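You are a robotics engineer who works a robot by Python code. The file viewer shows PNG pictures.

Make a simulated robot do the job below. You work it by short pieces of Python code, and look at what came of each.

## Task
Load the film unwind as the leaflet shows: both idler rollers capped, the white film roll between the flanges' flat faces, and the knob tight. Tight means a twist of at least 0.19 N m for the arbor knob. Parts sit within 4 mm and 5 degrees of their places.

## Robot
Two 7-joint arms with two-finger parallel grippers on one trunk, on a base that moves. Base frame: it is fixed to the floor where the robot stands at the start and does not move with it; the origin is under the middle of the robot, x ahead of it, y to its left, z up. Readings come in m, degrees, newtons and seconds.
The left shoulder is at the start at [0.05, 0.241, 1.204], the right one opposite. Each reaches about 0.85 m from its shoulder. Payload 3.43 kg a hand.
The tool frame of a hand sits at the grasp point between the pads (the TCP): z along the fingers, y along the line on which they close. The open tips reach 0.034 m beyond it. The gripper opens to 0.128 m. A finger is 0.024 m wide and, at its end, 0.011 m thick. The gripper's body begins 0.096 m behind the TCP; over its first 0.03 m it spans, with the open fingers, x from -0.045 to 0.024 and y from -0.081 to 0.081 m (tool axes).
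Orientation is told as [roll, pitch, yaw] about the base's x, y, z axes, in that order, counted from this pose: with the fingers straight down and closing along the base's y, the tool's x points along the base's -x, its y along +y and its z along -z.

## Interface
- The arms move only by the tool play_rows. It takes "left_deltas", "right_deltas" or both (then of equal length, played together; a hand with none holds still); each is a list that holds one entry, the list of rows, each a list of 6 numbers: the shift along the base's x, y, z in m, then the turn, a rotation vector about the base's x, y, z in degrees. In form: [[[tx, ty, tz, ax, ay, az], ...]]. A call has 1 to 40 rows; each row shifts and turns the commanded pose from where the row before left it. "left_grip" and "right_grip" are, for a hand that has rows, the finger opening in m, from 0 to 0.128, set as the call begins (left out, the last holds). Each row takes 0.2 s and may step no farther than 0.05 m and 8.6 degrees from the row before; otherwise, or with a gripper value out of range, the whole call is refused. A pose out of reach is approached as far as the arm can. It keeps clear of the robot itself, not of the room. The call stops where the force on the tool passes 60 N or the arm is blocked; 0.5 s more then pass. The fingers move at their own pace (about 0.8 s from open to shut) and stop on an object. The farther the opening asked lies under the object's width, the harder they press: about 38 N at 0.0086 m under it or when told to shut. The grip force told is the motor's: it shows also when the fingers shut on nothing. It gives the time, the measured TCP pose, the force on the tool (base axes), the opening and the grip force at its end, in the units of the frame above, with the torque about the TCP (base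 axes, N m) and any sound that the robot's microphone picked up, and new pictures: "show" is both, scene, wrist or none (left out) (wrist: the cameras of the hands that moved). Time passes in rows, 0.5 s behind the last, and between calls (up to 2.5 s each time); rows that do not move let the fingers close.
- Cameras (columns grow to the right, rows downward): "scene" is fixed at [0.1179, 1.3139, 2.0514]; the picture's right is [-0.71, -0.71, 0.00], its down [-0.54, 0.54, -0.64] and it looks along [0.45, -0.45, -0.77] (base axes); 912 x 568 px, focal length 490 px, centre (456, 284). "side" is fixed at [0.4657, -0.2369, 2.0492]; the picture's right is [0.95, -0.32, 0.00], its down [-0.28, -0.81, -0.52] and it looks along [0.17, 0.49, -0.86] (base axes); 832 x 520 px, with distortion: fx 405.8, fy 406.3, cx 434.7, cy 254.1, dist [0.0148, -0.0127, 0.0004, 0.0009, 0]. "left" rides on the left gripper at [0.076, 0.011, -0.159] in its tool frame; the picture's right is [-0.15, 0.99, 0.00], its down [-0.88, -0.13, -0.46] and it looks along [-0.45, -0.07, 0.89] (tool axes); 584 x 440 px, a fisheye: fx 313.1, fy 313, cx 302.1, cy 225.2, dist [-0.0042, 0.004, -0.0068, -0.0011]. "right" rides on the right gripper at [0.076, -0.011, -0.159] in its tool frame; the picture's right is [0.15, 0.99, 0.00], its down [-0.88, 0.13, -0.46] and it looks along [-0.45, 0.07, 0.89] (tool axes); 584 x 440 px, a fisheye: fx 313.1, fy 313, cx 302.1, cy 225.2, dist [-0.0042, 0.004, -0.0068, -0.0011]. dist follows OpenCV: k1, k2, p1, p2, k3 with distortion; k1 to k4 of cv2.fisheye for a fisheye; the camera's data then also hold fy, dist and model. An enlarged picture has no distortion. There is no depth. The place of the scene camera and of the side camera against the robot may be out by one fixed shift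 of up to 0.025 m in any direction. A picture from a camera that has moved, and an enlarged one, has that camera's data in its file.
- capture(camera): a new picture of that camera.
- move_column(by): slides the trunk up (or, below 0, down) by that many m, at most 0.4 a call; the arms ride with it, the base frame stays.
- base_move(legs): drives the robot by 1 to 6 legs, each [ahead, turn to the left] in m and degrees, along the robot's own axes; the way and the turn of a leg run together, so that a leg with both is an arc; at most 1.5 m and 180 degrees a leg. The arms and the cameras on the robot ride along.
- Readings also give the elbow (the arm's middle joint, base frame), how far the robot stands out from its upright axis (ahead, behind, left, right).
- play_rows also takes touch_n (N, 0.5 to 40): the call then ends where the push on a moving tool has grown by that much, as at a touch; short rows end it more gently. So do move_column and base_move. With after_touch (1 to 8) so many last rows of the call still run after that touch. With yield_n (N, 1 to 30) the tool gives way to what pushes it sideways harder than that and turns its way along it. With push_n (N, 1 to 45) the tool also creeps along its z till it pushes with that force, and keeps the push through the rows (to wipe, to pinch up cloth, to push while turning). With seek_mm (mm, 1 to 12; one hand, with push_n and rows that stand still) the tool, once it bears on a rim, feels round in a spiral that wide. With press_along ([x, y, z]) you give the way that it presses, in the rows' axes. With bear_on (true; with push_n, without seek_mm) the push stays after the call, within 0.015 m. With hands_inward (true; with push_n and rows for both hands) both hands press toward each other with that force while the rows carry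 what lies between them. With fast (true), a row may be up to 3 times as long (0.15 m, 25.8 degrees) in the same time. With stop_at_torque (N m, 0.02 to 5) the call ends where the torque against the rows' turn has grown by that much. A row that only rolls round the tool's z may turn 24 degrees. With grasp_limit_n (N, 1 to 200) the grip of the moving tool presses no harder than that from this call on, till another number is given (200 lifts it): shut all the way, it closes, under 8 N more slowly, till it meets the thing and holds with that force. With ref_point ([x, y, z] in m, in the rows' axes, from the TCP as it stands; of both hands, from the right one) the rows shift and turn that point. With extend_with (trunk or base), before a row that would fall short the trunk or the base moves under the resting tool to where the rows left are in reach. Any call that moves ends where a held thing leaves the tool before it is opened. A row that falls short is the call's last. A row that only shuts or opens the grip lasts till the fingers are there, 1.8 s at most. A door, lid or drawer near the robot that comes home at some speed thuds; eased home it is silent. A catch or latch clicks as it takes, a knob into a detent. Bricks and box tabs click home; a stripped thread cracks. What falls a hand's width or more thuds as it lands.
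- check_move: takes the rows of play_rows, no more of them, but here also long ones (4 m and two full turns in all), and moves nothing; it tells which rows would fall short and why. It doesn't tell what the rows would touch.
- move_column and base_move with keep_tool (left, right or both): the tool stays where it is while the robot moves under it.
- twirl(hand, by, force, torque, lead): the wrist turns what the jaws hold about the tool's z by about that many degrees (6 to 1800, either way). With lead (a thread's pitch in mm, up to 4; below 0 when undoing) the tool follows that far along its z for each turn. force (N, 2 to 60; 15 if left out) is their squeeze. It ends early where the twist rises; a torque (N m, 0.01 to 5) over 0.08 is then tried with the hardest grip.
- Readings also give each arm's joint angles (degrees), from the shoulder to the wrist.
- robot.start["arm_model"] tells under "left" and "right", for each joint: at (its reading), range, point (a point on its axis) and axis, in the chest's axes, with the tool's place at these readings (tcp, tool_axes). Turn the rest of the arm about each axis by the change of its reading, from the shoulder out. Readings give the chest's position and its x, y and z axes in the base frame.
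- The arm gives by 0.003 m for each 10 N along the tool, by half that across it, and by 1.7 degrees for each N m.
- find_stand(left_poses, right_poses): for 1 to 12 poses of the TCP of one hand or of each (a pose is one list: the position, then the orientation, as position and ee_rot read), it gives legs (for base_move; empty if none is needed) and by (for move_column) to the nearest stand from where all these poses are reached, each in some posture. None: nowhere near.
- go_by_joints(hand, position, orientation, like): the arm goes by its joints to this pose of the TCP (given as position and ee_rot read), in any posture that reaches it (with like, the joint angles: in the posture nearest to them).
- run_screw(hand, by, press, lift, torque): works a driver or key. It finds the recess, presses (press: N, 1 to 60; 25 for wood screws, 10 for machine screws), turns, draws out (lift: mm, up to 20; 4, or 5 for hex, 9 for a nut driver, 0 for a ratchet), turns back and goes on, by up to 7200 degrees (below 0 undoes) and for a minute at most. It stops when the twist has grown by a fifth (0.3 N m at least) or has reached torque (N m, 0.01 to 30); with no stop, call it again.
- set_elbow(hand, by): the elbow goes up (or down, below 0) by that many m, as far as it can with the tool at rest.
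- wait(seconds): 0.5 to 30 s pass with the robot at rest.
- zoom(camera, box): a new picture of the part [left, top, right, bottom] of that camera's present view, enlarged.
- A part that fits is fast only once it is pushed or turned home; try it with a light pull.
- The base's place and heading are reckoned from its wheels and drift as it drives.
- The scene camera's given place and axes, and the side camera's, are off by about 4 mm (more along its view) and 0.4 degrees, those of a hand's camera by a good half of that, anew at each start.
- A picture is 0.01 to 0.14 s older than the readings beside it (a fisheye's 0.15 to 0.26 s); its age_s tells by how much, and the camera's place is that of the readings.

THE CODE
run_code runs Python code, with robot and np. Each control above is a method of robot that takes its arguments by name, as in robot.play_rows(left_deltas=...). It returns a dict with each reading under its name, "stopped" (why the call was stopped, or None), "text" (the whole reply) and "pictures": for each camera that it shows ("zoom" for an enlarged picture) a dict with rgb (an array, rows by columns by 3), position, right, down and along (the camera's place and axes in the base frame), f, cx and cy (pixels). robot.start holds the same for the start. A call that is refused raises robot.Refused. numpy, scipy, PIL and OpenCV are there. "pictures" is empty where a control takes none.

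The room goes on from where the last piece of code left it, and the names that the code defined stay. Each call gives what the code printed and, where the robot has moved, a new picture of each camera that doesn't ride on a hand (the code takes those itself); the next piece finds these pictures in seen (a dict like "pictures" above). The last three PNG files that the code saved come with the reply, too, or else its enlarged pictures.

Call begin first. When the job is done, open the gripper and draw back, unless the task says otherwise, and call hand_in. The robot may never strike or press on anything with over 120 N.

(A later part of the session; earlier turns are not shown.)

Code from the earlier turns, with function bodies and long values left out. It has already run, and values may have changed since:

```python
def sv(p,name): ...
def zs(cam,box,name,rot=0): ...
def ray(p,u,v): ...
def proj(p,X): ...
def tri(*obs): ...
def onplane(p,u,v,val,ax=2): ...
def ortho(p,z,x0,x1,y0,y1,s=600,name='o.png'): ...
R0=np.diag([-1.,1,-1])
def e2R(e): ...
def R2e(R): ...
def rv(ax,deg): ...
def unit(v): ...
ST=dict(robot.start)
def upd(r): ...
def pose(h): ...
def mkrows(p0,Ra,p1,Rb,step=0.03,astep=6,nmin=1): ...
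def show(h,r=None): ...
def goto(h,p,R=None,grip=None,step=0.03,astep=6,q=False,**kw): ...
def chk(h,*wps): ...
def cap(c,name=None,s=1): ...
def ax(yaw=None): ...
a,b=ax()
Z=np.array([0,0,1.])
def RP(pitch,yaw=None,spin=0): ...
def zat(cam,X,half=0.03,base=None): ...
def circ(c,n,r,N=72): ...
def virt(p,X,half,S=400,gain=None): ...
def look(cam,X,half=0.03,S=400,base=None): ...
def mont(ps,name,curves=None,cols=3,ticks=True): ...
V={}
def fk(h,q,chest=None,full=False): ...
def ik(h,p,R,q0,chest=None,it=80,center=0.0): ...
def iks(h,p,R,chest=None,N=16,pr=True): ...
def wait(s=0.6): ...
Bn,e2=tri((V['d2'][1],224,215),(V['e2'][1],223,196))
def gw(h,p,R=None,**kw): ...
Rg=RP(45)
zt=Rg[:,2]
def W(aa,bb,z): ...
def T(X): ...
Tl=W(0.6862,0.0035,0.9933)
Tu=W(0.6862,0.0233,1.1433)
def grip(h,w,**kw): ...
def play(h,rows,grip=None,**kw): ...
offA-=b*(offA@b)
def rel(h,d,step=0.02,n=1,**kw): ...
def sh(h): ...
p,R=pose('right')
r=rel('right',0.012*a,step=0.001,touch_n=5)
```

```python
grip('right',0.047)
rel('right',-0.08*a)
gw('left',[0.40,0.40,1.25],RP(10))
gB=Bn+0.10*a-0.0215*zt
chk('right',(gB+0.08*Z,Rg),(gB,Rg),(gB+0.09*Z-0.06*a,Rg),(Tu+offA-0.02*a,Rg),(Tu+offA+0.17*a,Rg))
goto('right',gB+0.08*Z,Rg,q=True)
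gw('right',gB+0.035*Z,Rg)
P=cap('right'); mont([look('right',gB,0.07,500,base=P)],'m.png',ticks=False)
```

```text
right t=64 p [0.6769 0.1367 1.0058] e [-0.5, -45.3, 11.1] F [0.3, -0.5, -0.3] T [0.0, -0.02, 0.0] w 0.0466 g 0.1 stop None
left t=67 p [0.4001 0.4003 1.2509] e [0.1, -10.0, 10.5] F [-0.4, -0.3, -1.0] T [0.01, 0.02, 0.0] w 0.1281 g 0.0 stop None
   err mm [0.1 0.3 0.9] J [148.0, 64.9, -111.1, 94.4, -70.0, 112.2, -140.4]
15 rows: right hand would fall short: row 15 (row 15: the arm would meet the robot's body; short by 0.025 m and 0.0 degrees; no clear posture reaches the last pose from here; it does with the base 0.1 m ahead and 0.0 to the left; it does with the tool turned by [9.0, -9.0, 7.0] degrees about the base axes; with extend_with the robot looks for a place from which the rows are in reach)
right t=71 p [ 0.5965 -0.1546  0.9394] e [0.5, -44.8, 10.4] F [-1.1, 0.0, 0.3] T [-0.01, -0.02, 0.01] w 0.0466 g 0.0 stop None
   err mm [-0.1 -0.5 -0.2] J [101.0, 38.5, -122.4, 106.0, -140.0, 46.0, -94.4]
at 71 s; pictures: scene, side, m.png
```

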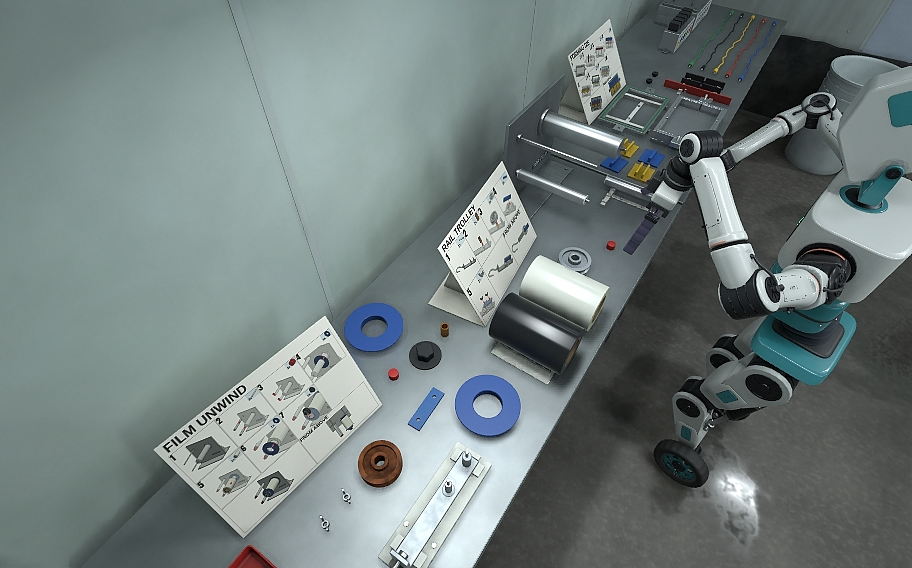

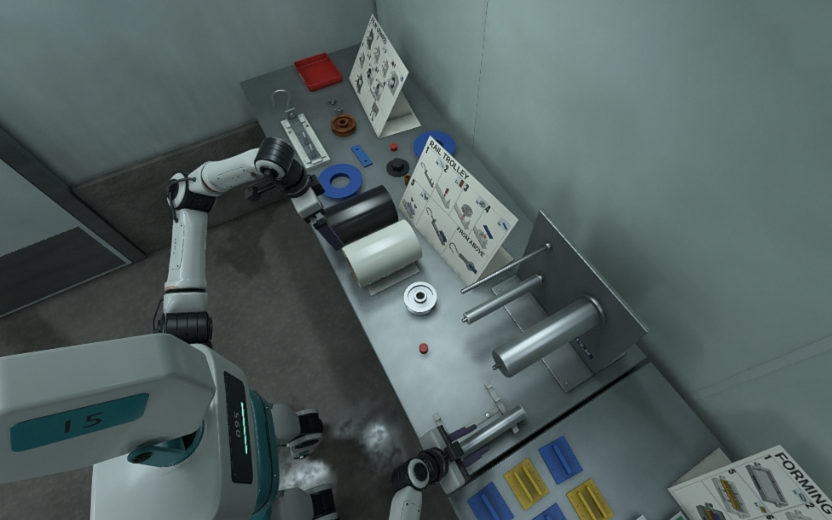

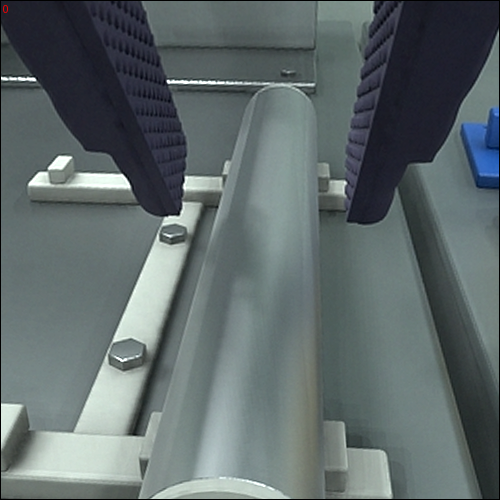

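```python
r=goto('right',gB-0.0015*Z,Rg,step=0.005,touch_n=5)
if not r['stopped']:
    grip('right',0.0); wait(0.5); sh('right')
    pg,Rgg=pose('right'); offB=pg-(Bn+0.25*a); print(T(offB)); offB-=b*(offB@b)
    rel('right',0.03*Z,step=0.008)
    goto('right',pg+0.10*Z-0.11*a,Rg,q=True,step=0.02)
    goto('right',W(0.46,-0.06,1.08),Rg,q=True,step=0.02)
    gw('right',Tu+offB-0.010*a,Rg,step=0.02); sh('right')
    mont([look('right',Tu,0.03),look('scene',Tu,0.03),look('side',Tu,0.03)],'m.png')
```

```text
right t=73 p [ 0.5996 -0.1542  0.9022] e [0.1, -45.0, 10.7] F [0.1, -0.3, -0.2] T [0.0, 0.01, -0.01] w 0.0466 g 0.0 stop None
   err mm [ 3.  -0.1 -0.9] deg 0.1 J [95.2, 37.2, -122.1, 103.3, -146.7, 45.5, -91.0]
right t=74 p [ 0.5996 -0.1541  0.9023] e [0.1, -45.0, 10.7] F [0.7, 0.2, 0.2] T [0.05, -0.2, 0.01] w 0.0344 g 38.0 stop None
right abz [ 0.56   -0.2636  0.9023] e [0.1, -45.0, 10.7] Fabz [-1.   0.5  0. ] Mabz [-0.02 -0.09 -0.03] w 0.0344 g 37.7 stop: None
[-0.1623 -0.0005  0.0129]
right t=83 p [0.5007 0.1213 1.1561] e [-0.1, -45.1, 10.9] F [-0.2, 0.1, -2.1] T [-0.04, 0.08, 0.03] w 0.0344 g 38.5 stop None
   err mm [ 0.9 -0.8 -0.1] J [118.7, -2.3, -96.2, 91.9, -107.0, 77.7, -91.8]
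right abz [0.5146 0.0253 1.1561] e [-0.1, -45.1, 10.9] Fabz [-0.2  0.1 -2.1] Mabz [-0.02  0.09  0.03] w 0.0344 g 38.5 stop: None
at 83 s; pictures: scene, side, m.png
```

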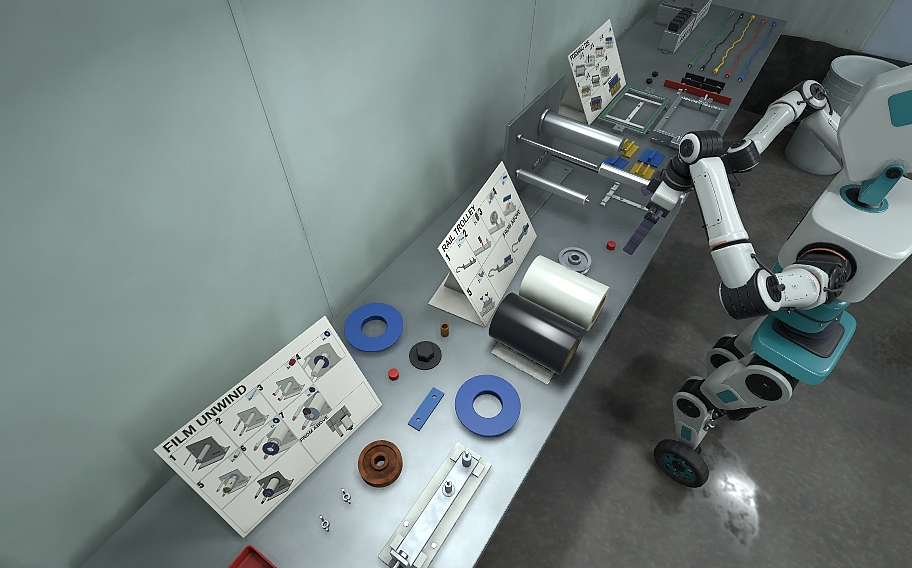

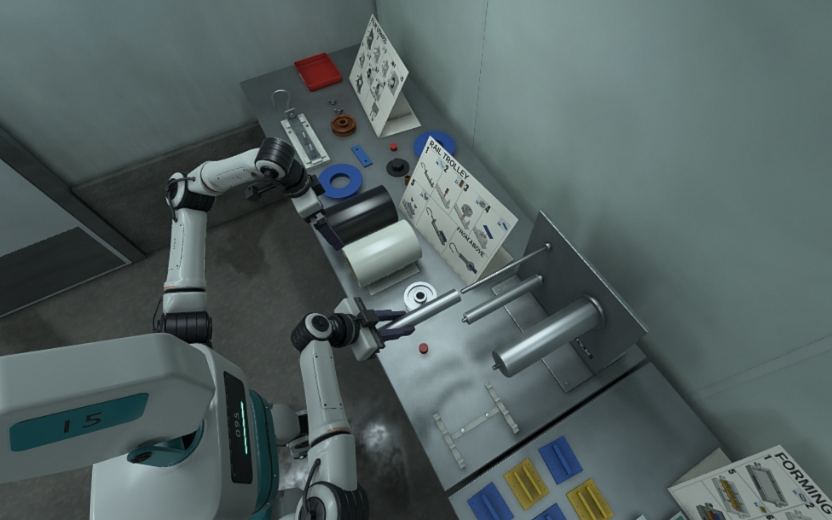

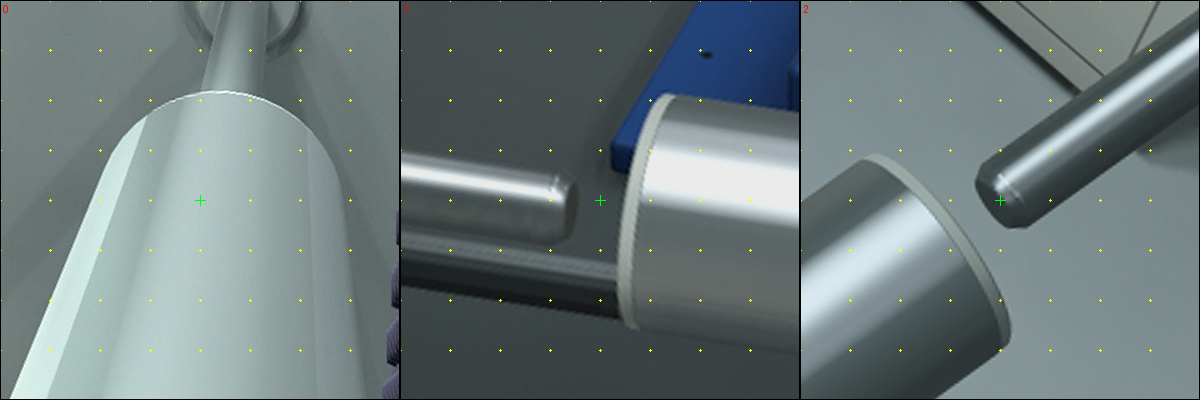

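```python
rel('right',0.0008*b)
r=rel('right',0.03*a,step=0.003,touch_n=8); sh('right')
for i in range(3):
    if r['stopped']: break
    r=rel('right',0.04*a,step=0.005,touch_n=10); sh('right')
if not r['stopped']:
    grip('right',0.05)
    rel('right',-0.07*a); grip('right',0.025)
    r=rel('right',0.07*a,step=0.005,touch_n=8); sh('right')
    p,R=pose('right')
    chk('right',(p+0.03*a,RP(60)))
    chk('right',(p+0.01*a,RP(45)))
    chk('right',(p+0.04*a-0.01*Z,RP(70,18)))
```

```text
right abz [0.5432 0.0258 1.1548] e [0.0, -45.1, 10.9] Fabz [-0.6 -0.6 -1.8] Mabz [0.03 0.1  0.02] w 0.0344 g 38.2 stop: None
right abz [0.5819 0.0267 1.1547] e [-0.1, -45.1, 10.9] Fabz [ 0.4 -0.6 -2.6] Mabz [-0.04  0.13  0.  ] w 0.0344 g 37.5 stop: None
right abz [0.6227 0.026  1.154 ] e [0.0, -45.2, 10.8] Fabz [ 0.3 -0.5 -2.1] Mabz [-0.01  0.07 -0.02] w 0.0344 g 38.0 stop: None
right abz [0.6637 0.0262 1.1544] e [-0.1, -45.2, 11.0] Fabz [ 0.   2.3 -2.5] Mabz [0.03 0.11 0.1 ] w 0.0344 g 37.9 stop: None
right t=93 p [0.6454 0.1493 1.1549] e [0.0, -45.2, 10.9] F [0.5, 0.0, 0.7] T [-0.02, 0.0, 0.0] w 0.0504 g 0.0 stop None
right t=95 p [0.5784 0.1357 1.1543] e [0.0, -45.3, 10.9] F [-0.7, 0.7, 0.1] T [0.0, -0.02, -0.02] w 0.035 g 35.8 stop None
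right abz [0.6631 0.0263 1.1548] e [-0.1, -45.1, 10.9] Fabz [-0.2  0.4  0.1] Mabz [-0.03  0.19  0.  ] w 0.0349 g 34.8 stop: None
1 rows: every row is in reach
1 rows: right hand would fall short: row 1 (row 1: the arm would meet the robot's body; short by 0.005 m and 0.0 degrees; no clear posture reaches the last pose from here; it does with the base 0.1 m ahead and 0.0 to the left; it does with the tool turned by [10.0, 2.0, 11.0] degrees about the base axes; with extend_with the robot looks for a place from which the rows are in reach)
2 rows: every row is in reach
at 99 s; pictures: scene, side
```

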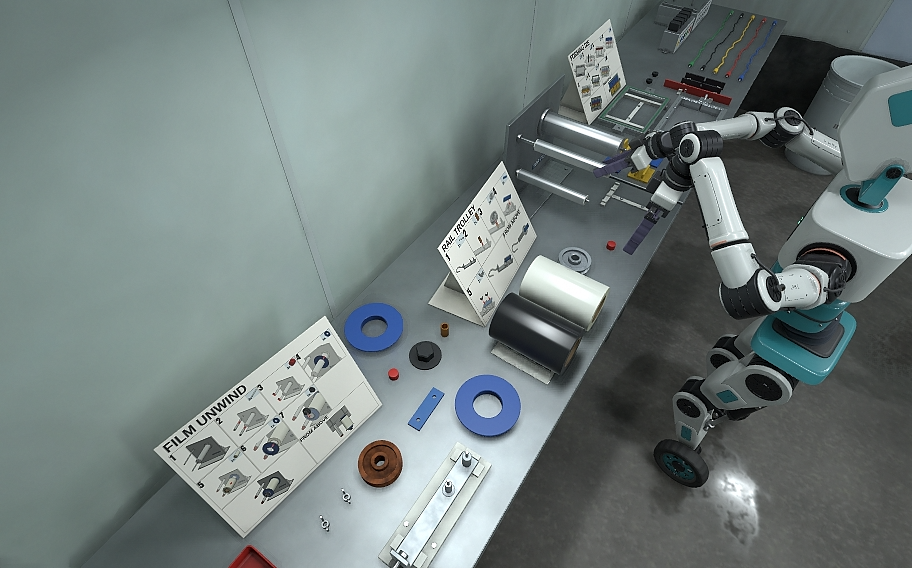

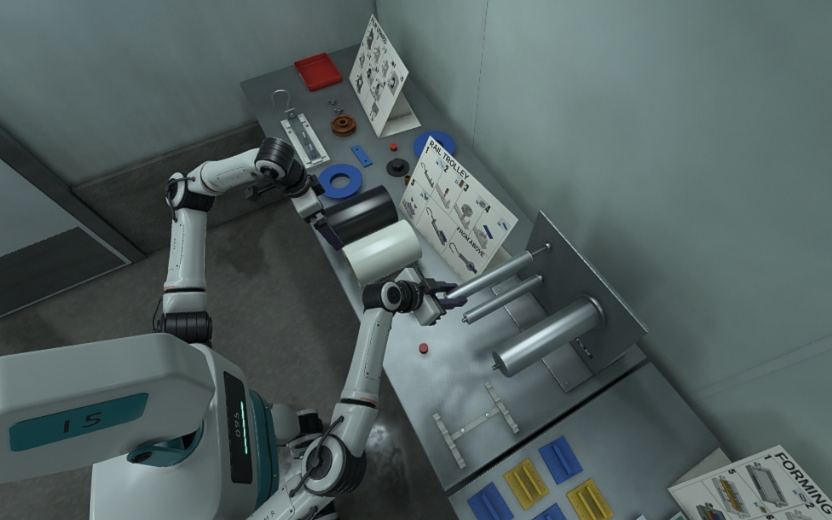

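```python
grip('right',0.052)
R65=RP(65); pp=W(0.660,0.0263,1.142)-0.02*R65[:,2]
chk('right',(pp,R65),(pp+0.062*a,R65))
gw('right',pp,R65,step=0.01,astep=4)
grip('right',0.028); sh('right')
r=rel('right',0.045*a,step=0.005,touch_n=8); sh('right')
if not r['stopped']:
    r=rel('right',0.016*a,step=0.001,touch_n=5); sh('right')
wait(0.6)
mont([look('scene',Tu+0.25*a,0.04),look('side',Tu+0.25*a,0.04),look('right',Tu,0.04)],'m.png')
```

```text
right t=100 p [0.6465 0.1503 1.1548] e [-0.1, -45.1, 10.9] F [0.6, -0.5, 0.7] T [-0.01, 0.01, 0.05] w 0.0519 g 0.1 stop None
3 rows: every row is in reach
right t=102 p [0.6257 0.1458 1.1501] e [0.2, -64.8, 10.7] F [0.5, -0.2, 0.3] T [0.01, -0.05, 0.01] w 0.0519 g 0.0 stop None
   err mm [ 0.1 -0.3 -0.4] J [112.5, -8.5, -108.5, 75.8, -130.9, 62.8, -86.5]
right t=102 p [0.6257 0.1459 1.1501] e [0.2, -64.8, 10.7] F [0.2, -0.7, 0.9] T [0.04, 0.01, 0.0] w 0.0347 g 26.7 stop None
right abz [0.642  0.0261 1.1501] e [0.2, -64.8, 10.7] Fabz [ 0.1 -0.7  0.9] Mabz [0.04 0.   0.  ] w 0.0347 g 26.7 stop: None
right abz [0.6864 0.0259 1.1496] e [0.1, -65.0, 10.7] Fabz [0.8 1.3 0.5] Mabz [-0.   -0.06 -0.05] w 0.0347 g 25.8 stop: None
  > stopped in row 14 (right hand): the force on the tool changed by as much as was asked; the commanded pose now lies on the row's line, as far along as the tool got
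right abz [0.6963 0.027  1.1519] e [0.3, -64.8, 10.7] Fabz [-1.8  0.7 -0.1] Mabz [-0.03 -0.05 -0.05] w 0.0347 g 25.9 stop: stopped in row 14 (right hand): the force on the tool changed by as much as was asked; the commanded pose now lies on the row's line, as far along as the tool got
at 109 s; pictures: scene, side, m.png
```

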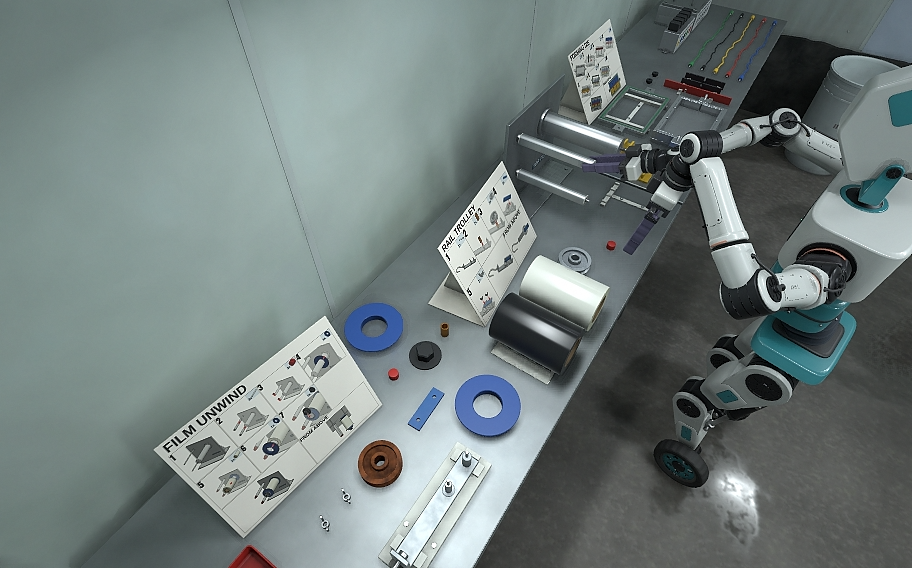

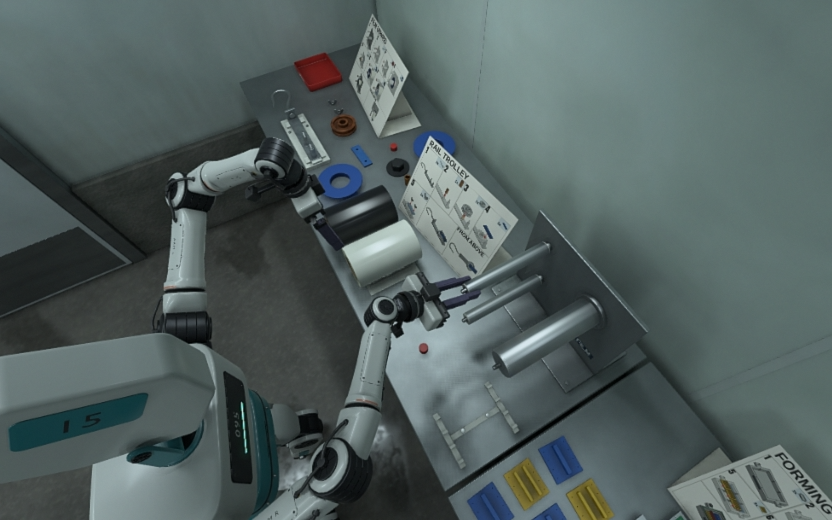

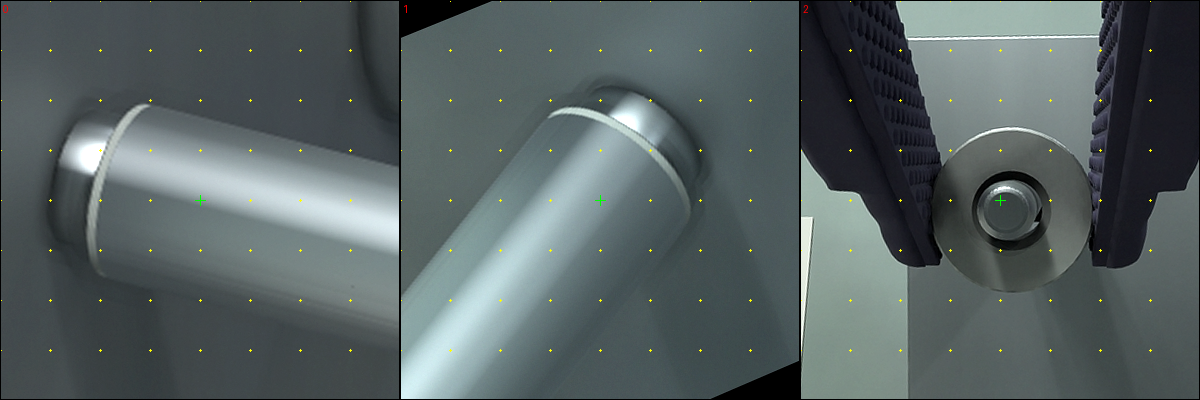

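```python
grip('right',0.05)
rel('right',-0.08*a)
gw('right',[0.50,-0.20,1.15],RP(45))
gw('left',[0.40,0.40,1.12],RP(25))
P=cap('left','l1.png')
Rn=np.array([0.43,0.43,0.935]); C1=np.array([0.558,0.136,0.88])
V['r1']=[look('left',Rn,0.09,500,base=P),look('left',C1,0.03,500,base=P)]
mont(V['r1'],'m.png')
```

```text
right t=109 p [0.6813 0.1568 1.1516] e [0.3, -64.8, 10.7] F [0.0, 0.1, 0.0] T [-0.01, 0.0, 0.0] w 0.0505 g 0.1 stop None
right t=114 p [ 0.5015 -0.2007  1.1511] e [0.1, -44.9, 10.8] F [0.5, 0.4, -1.1] T [0.01, -0.01, -0.01] w 0.0505 g 0.0 stop None
   err mm [ 1.5 -0.7  1.1] J [129.4, 58.3, -110.7, 126.7, -105.0, 64.7, -116.9]
left t=116 p [0.3996 0.3987 1.1198] e [0.1, -25.0, 10.6] F [0.4, 0.7, -0.5] T [0.0, 0.03, 0.03] w 0.1281 g 0.1 stop None
   err mm [-0.4 -1.3 -0.2] J [140.5, 87.1, -114.1, 125.4, -91.5, 93.5, -132.4]
at 116 s; pictures: scene, side, l1.png, m.png
```

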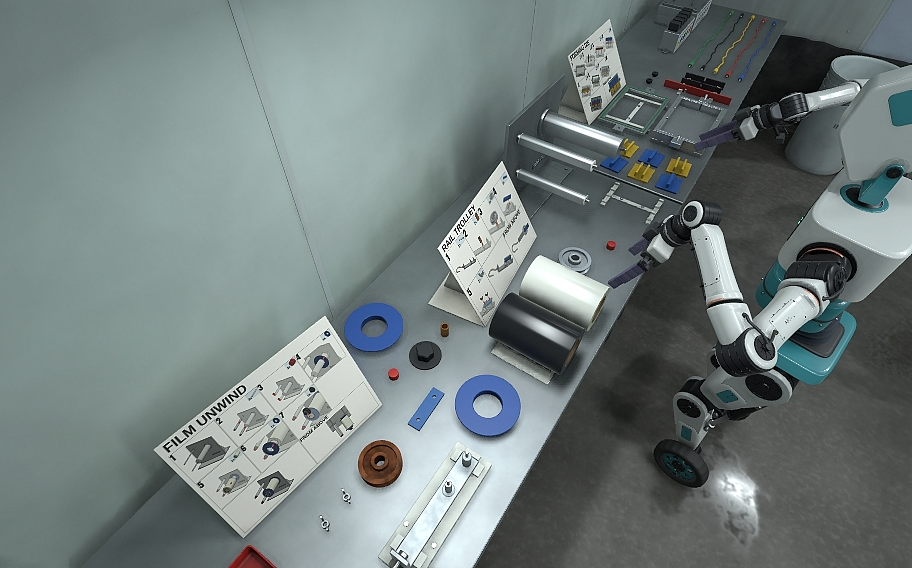

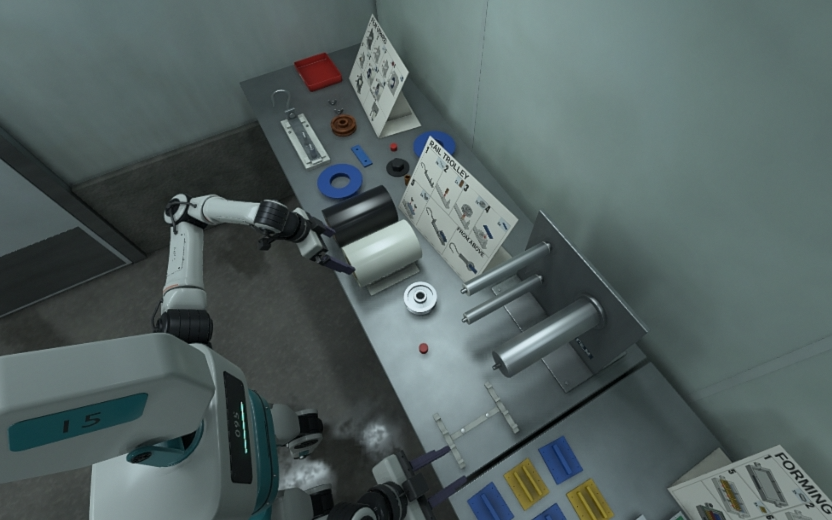

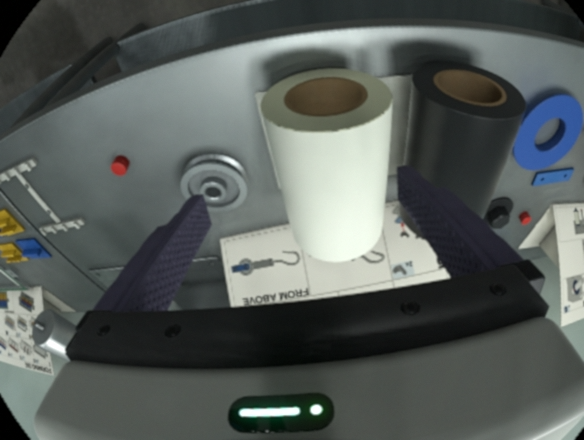

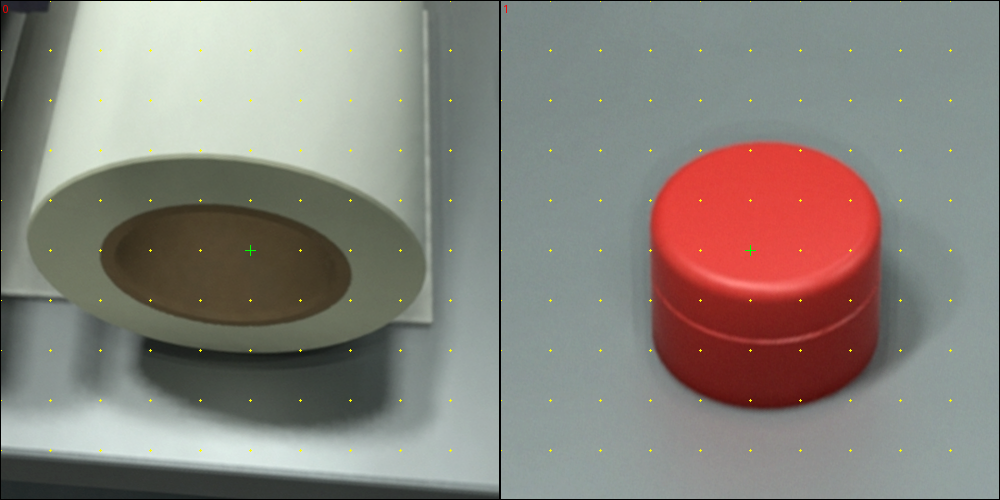

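```python
c0=np.array([0.559,0.134,0.90])
for sp in (0,45,90,-45):
    print('spin',sp)
    chk('left',([0.48,0.25,1.1],RP(10)),(c0+0.08*Z,RP(0)),(c0,RP(0)),(c0+0.08*Z,RP(0)),(Tl-0.09*a+0.03*Z,RP(45,spin=sp/2)),(Tl-0.06*a,RP(90,spin=sp)),(Tl-0.01*a,RP(90,spin=sp)))
    chk('left',([0.48,0.25,1.1],RP(10)),(c0+0.08*Z,RP(0)),(c0,RP(0)),(c0+0.08*Z,RP(0)),(Tu-0.09*a-0.05*Z,RP(45,spin=sp/2)),(Tu-0.06*a,RP(90,spin=sp)),(Tu-0.01*a,RP(90,spin=sp)))
for nm,p,R in [('cap',c0,RP(0)),('lo',Tl-0.05*a,RP(90)),('up',Tu-0.05*a,RP(90))]:
    print(nm); iks('left',p,R,N=24)
```

```text
spin 0
16 rows: left hand would fall short: row 15, 16 (row 15: joint 3, 5 at its end (1 is at the shoulder); short by 0.003 m and 3.0 degrees; another posture of the arm reaches the last pose; with extend_with the robot looks for a place from which the rows are in reach)
16 rows: every row is in reach
spin 45
17 rows: left hand would fall short: row 17 (row 17: joint 3, 5 at its end (1 is at the shoulder); short by 0.042 m and 2.0 degrees; another posture of the arm reaches the last pose; with extend_with the robot looks for a place from which the rows are in reach)
17 rows: every row is in reach
spin 90
19 rows: left hand would fall short: row 19 (row 19: joint 3, 5 at its end (1 is at the shoulder); short by 0.043 m and 3.0 degrees; another posture of the arm reaches the last pose; with extend_with the robot looks for a place from which the rows are in reach)
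19 rows: every row is in reach
spin -45
17 rows: left hand would fall short: row 16, 17 (row 16: joint 3, 5 at its end (1 is at the shoulder); short by 0.004 m and 3.0 degrees; another posture of the arm reaches the last pose; with extend_with the robot looks for a place from which the rows are in reach)
17 rows: every row is in reach
cap
    [  86.   22.  -97.   69.  -90.   81. -122.] margin 34 elbow [0.34 0.34 1.18]
    [ 82.  22. -89.  69.  84. -85.  58.] margin 30 elbow [0.34 0.34 1.16]
    [ 68.  19. -65.  69.  65. -98.  54.] margin 17 elbow [0.33 0.33 1.1 ]
    [  48.  -21.   11.   69.  156.  115. -171.] margin 0 elbow [0.28 0.13 1.03]
lo
    [ 41.  23. -69.  97. -43. -75.  87.] margin 40 elbow [0.25 0.35 0.99]
    [ 23.  11. -44.  97. -55. -59.  71.] margin 34 elbow [0.18 0.29 0.93]
    [  21.    9.  -41.   97.  123.   56. -111.] margin 32 elbow [0.17 0.28 0.92]
up
    [ 35.  11. -37. 113. -35. -71.  47.] margin 31 elbow [0.24 0.29 0.96]
    [ 59.  29. -66. 113. -22. -85.  74.] margin 30 elbow [0.29 0.38 1.07]
    [  36.   13.  -39.  113.  146.   73. -130.] margin 18 elbow [0.24 0.3  0.97]
    [ 119.   17. -136.  113. -164.   88.  -48.] margin 0 elbow [0.32 0.32 1.34]
at 116 s; pictures: scene, side
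```

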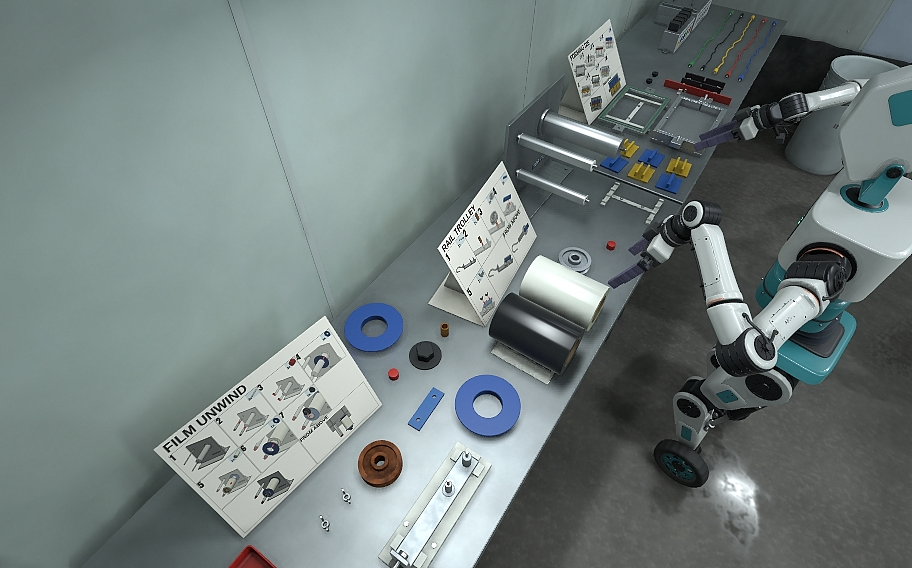

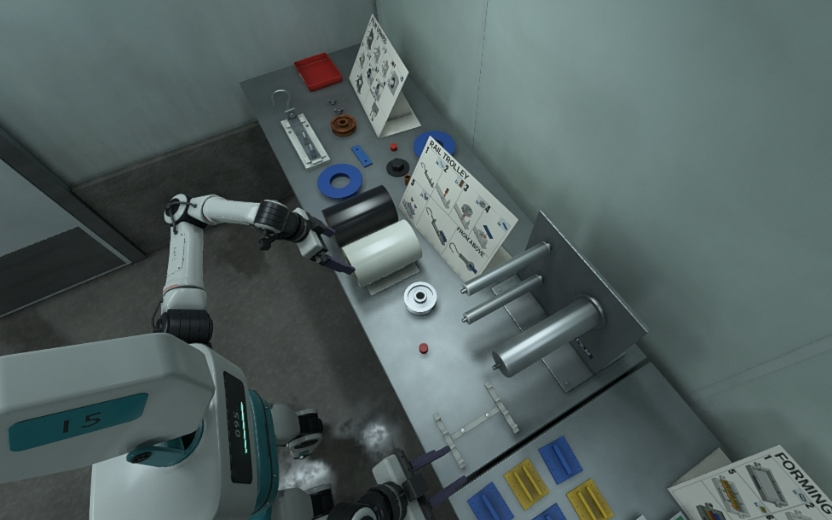

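```python
def gj(h,p,R,like):
    try:
        r=upd(robot.go_by_joints(hand=h,position=[float(x) for x in p],orientation=[float(x) for x in R2e(R)],like=[float(x) for x in like]))
        show(h); print('   J',ST[h+'_joint angles'],'elbow',ST[h+'_elbow']); return r
    except robot.Refused as e: print('refused',e)
gw('left',[0.46,0.36,1.27],RP(45))
pt=np.array([0.50,0.30,1.25]); o=iks('left',pt,RP(60),N=24)
q,e,m=ik('left',pt,RP(60),[70,30,-70,110,20,-90,70],center=0.3); print(q,e,m)
gj('left',pt,RP(60),q)
```

```text
left t=118 p [0.4597 0.3588 1.2695] e [0.0, -44.8, 10.9] F [0.0, 1.2, 0.5] T [-0.05, 0.01, -0.04] w 0.1281 g 0.1 stop None
   err mm [-0.3 -1.2 -0.5] J [150.2, 71.0, -109.6, 117.7, -92.8, 89.1, -126.1]
    [ -12.  124.   38.  129. -109.   64.  -99.] margin 15 elbow [0.1  0.49 1.38]
    [-16. 122.  42. 129.  70. -67.  80.] margin 15 elbow [0.11 0.5  1.37]
    [ 120.   67.  -86.  129. -118.   88. -110.] margin 15 elbow [0.17 0.52 1.28]
    [114.  67. -79. 129.  61. -90.  69.] margin 15 elbow [0.18 0.52 1.27]
[114.42    66.5739 -80.3189 129.008   60.7183 -89.5309  69.0054] 4.1555410278063275e-16 14.992003590395399
left t=124 p [0.4996 0.3015 1.2497] e [-0.4, -60.2, 11.1] F [-0.1, -0.5, -0.3] T [-0.03, -0.01, -0.03] w 0.1281 g 0.1 stop None
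   J [110.1, 66.6, -75.8, 129.6, 59.6, -90.7, 68.6] elbow [0.1825, 0.5148, 1.2606]
at 124 s; pictures: scene, side
```

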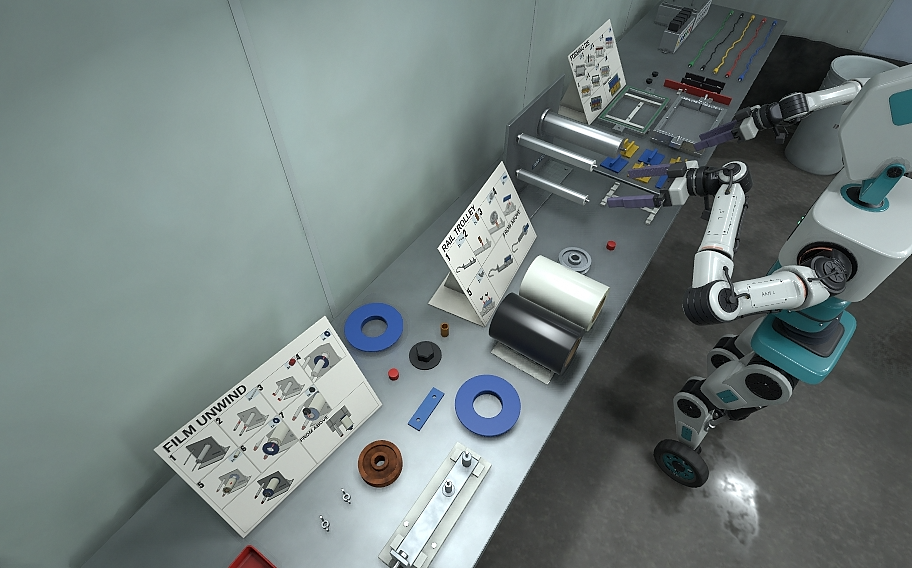

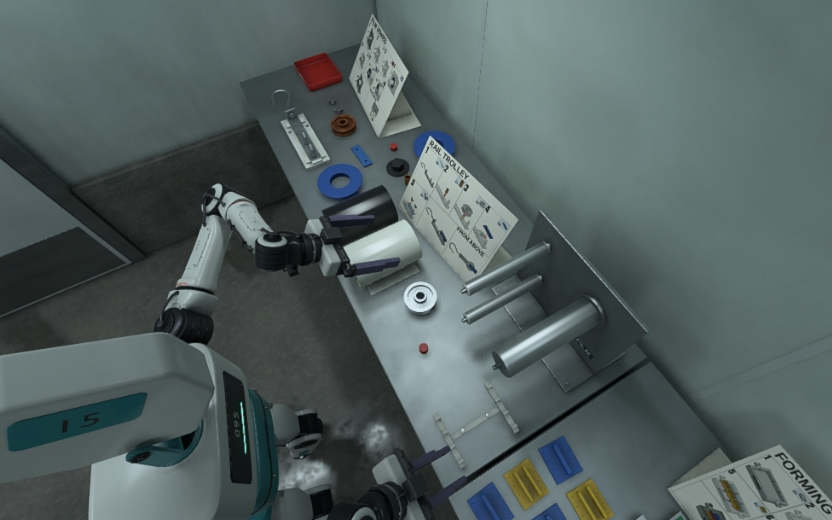

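```python
chk('left',([0.52,0.2,1.12],RP(25)),(c0+0.08*Z,RP(0)),(c0,RP(0)),(c0+0.08*Z,RP(0)),(Tl-0.09*a+0.03*Z,RP(45)),(Tl-0.06*a,RP(90)),(Tl-0.0*a,RP(90)))
goto('left',[0.52,0.2,1.12],RP(25),grip=0.02,q=True)
gw('left',c0+0.08*Z,RP(0))
grip('right',0.02); wait(0.6)
def tipc(h,w):
    p,R=pose(h); cs=[]
    for s in(-1,1):
        cs.append(np.array([p+R@np.array([x,s*w/2,0.034]) for x in np.linspace(-0.012,0.012,30)]))
        cs.append(np.array([p+R@np.array([0.012,s*w/2,z]) for z in np.linspace(-0.02,0.034,60)]))
    return p+R@np.array([0,0,0.025]),cs
XL,cl=tipc('left',ST['left_gripper_width']); XR,cr=tipc('right',ST['right_gripper_width'])
V['c1']=look('left',C1,0.03,500)
mont([look('left',XL,0.03,500),look('right',XR,0.03,500),V['c1']],'m.png',curves=cl+cr)
```

```text
15 rows: every row is in reach
left t=128 p [0.5599 0.1349 0.9817] e [-0.3, -0.5, 10.9] F [-0.1, 0.4, 0.3] T [-0.01, 0.02, -0.03] w 0.0195 g 0.1 stop None
   err mm [0.9 0.9 1.7] J [88.8, 23.1, -85.0, 71.3, 87.2, -93.6, 59.0]
right t=128 p [ 0.5015 -0.2007  1.1511] e [0.0, -44.9, 10.7] F [0.9, 0.1, -0.1] T [0.04, -0.01, 0.01] w 0.0195 g 0.0 stop None
at 129 s; pictures: scene, side, m.png
```

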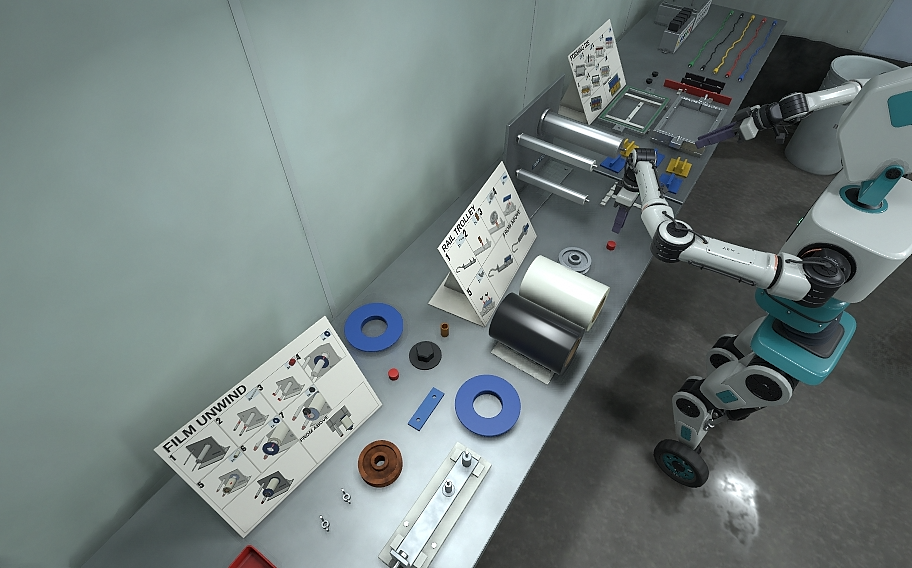

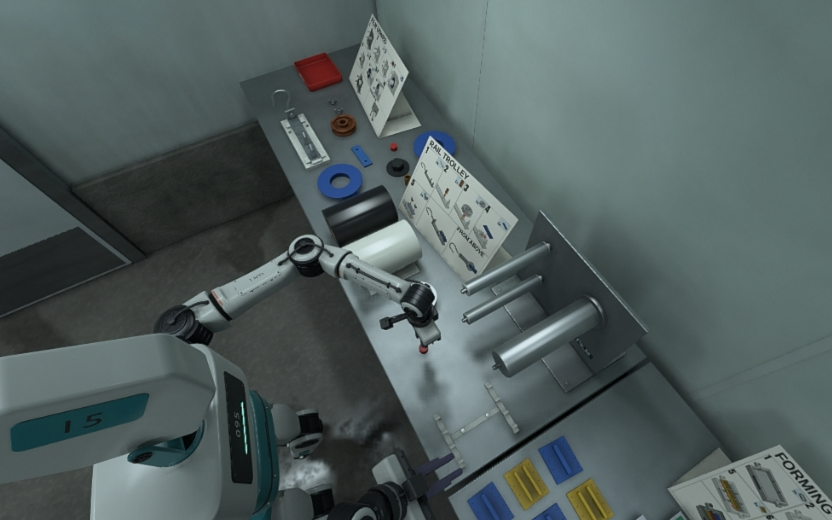

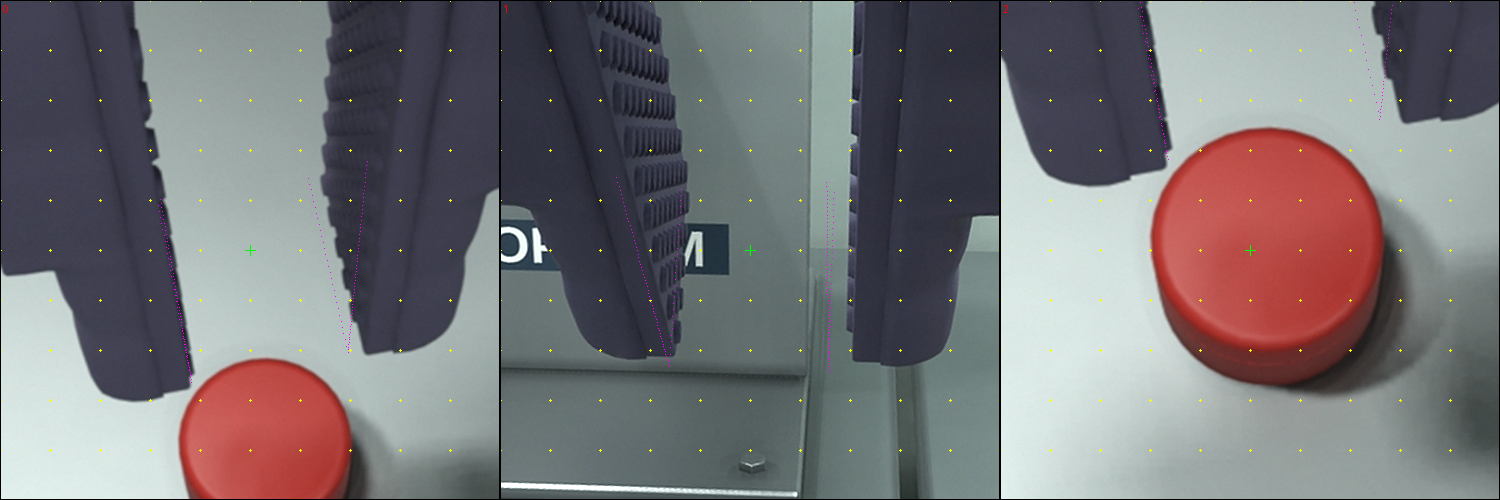

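```python
CAL={'left':np.array([-0.0005,0.0009,0]),'right':np.array([0.0003,0.0025,0])}
def fix(cam,p):
    if cam in CAL: p=dict(p); p['position']=np.array(p['position'])+pose(cam)[1]@CAL[cam]
    return p
def zat(cam,X,half=0.03,base=None):
    p=base if base is not None else robot.capture(camera=cam)['pictures'][cam]
    H,W_=p['rgb'].shape[:2]
    u,v=proj(p,X); dist=np.linalg.norm(np.array(X)-p['position']); hp=max(half/dist*p['f'],8)
    box=[int(round(max(0,u-hp*W_/H))),int(round(max(0,v-hp))),int(round(min(W_,u+hp*W_/H))),int(round(min(H,v+hp)))]
    return fix(cam,robot.zoom(camera=cam,box=box)['pictures']['zoom'])
X,e=tri((V['r1'][1],266,218),(V['c1'],267,240)); print(X,e)
X1=onplane(V['c1'],267,240,X[2]); X1=X1+R0@CAL['left']; print(X1)
for z in (0.860,0.862,0.864): print(z,onplane(V['r1'][1],266,332,z))
```

```text
[0.5579 0.1338 0.8841] [0.0002 0.0002]
[0.5585 0.1348 0.8841]
0.86 [0.5619 0.1301 0.86  ]
0.862 [0.5603 0.1315 0.862 ]
0.864 [0.5587 0.1328 0.864 ]
at 129 s; pictures: none, as the robot has not moved
```

```python
c0=np.array([0.5585,0.1348,0.903])
gw('left',c0+0.03*Z,RP(0),grip=0.045)
r=goto('left',c0,RP(0),step=0.005,touch_n=4); wait(0.6); sh('left')
p,R=pose('left'); cs=[circ(p+R@np.array([0,0,0.019]),R[:,2],0.014)]
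mont([look('left',X1,0.03),look('scene',X1,0.04)],'m.png',curves=cs)
```

```text
left t=130 p [0.5582 0.1337 0.9341] e [-0.1, 0.2, 10.9] F [-0.5, 0.7, 0.4] T [0.01, 0.01, 0.02] w 0.0446 g 0.1 stop None
   err mm [-0.3 -1.1  1.1] J [84.6, 22.8, -87.5, 70.5, 85.4, -88.8, 58.6]
left t=132 p [0.5593 0.1357 0.9021] e [0.2, -0.2, 11.0] F [0.8, 0.3, -0.5] T [0.02, -0.04, 0.02] w 0.0446 g 0.0 stop None
   err mm [ 0.8  0.9 -0.9] deg 0.3 J [81.6, 22.4, -88.4, 69.6, 83.0, -85.9, 58.3]
left abz [0.5746 0.0282 0.9022] e [0.2, -0.1, 11.0] Fabz [0.2 0.4 0. ] Mabz [-0.02  0.    0.03] w 0.0446 g 0.1 stop: None
at 133 s; pictures: scene, side, m.png
```

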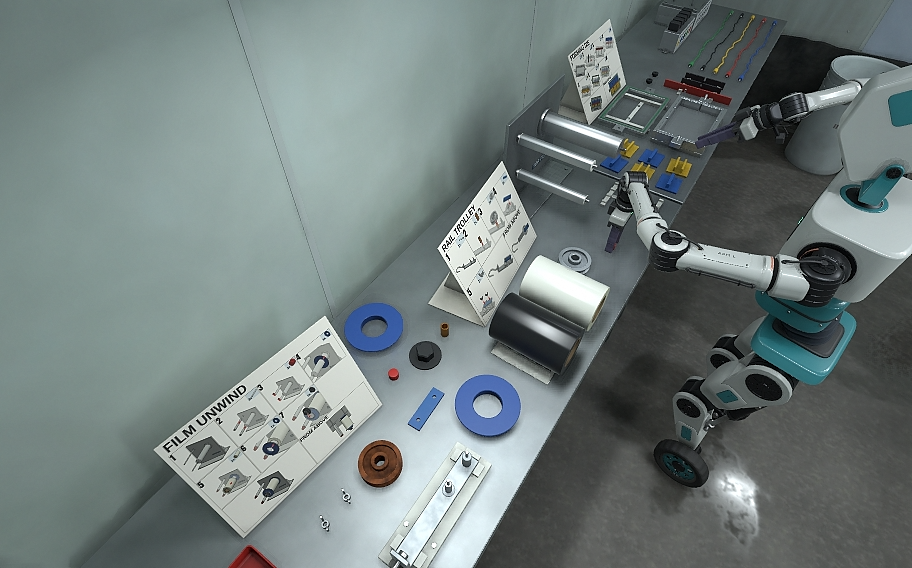

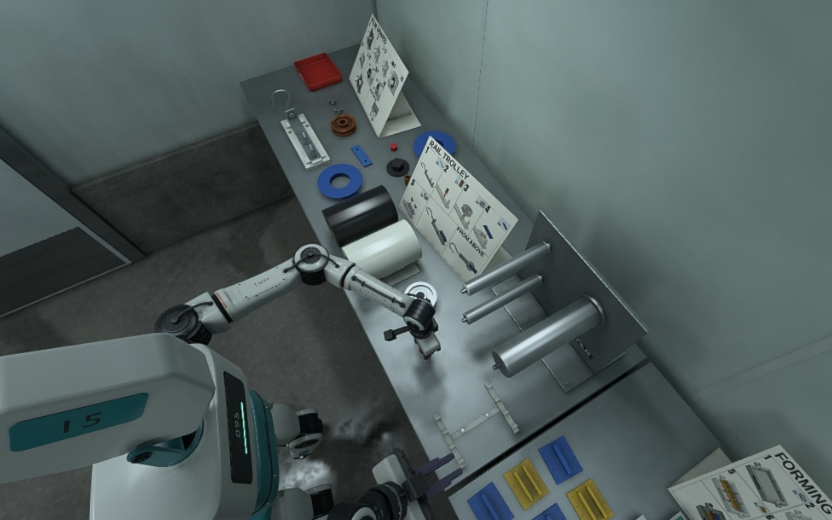

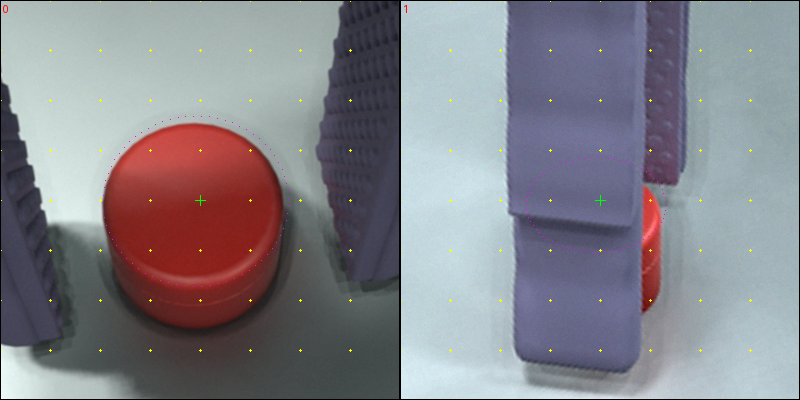

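```python
grip('left',0.0); wait(0.5)
rel('left',0.08*Z,step=0.015)
goto('left',Tl-0.11*a+0.05*Z,RP(45),q=True)
gw('left',Tl-0.07*a+0.06*Z,RP(90))
p,R=pose('left'); cs=[circ(p+R@np.array([0,0,0.018]),R[:,2],0.0135),circ(p+R@np.array([0,0,0.038]),R[:,2],0.0135)]
camp=p+R@np.array([0.076,0.011,-0.159])
cs+= [np.array([p+R@np.array([x,0.011,-0.159]) for x in np.arange(0,0.141,0.01)])]
mont([look('left',p+0.03*a,0.03,500),look('scene',p+0.03*a,0.04,500),look('scene',camp,0.12,500)],'m.png',curves=cs)
```

```text
left t=134 p [0.5591 0.1354 0.9022] e [0.2, -0.1, 11.0] F [-0.5, 0.2, -0.1] T [-0.04, -0.03, 0.0] w 0.0267 g 38.1 stop None
left t=142 p [0.6031 0.1221 1.0527] e [-173.6, -89.7, -175.6] F [0.1, -0.2, -0.5] T [-0.01, 0.01, 0.0] w 0.0267 g 37.9 stop None
   err mm [-1.   0.3 -0.6] J [87.8, 22.9, -117.0, 107.6, -7.8, -97.9, 116.0]
at 142 s; pictures: scene, side, m.png
```

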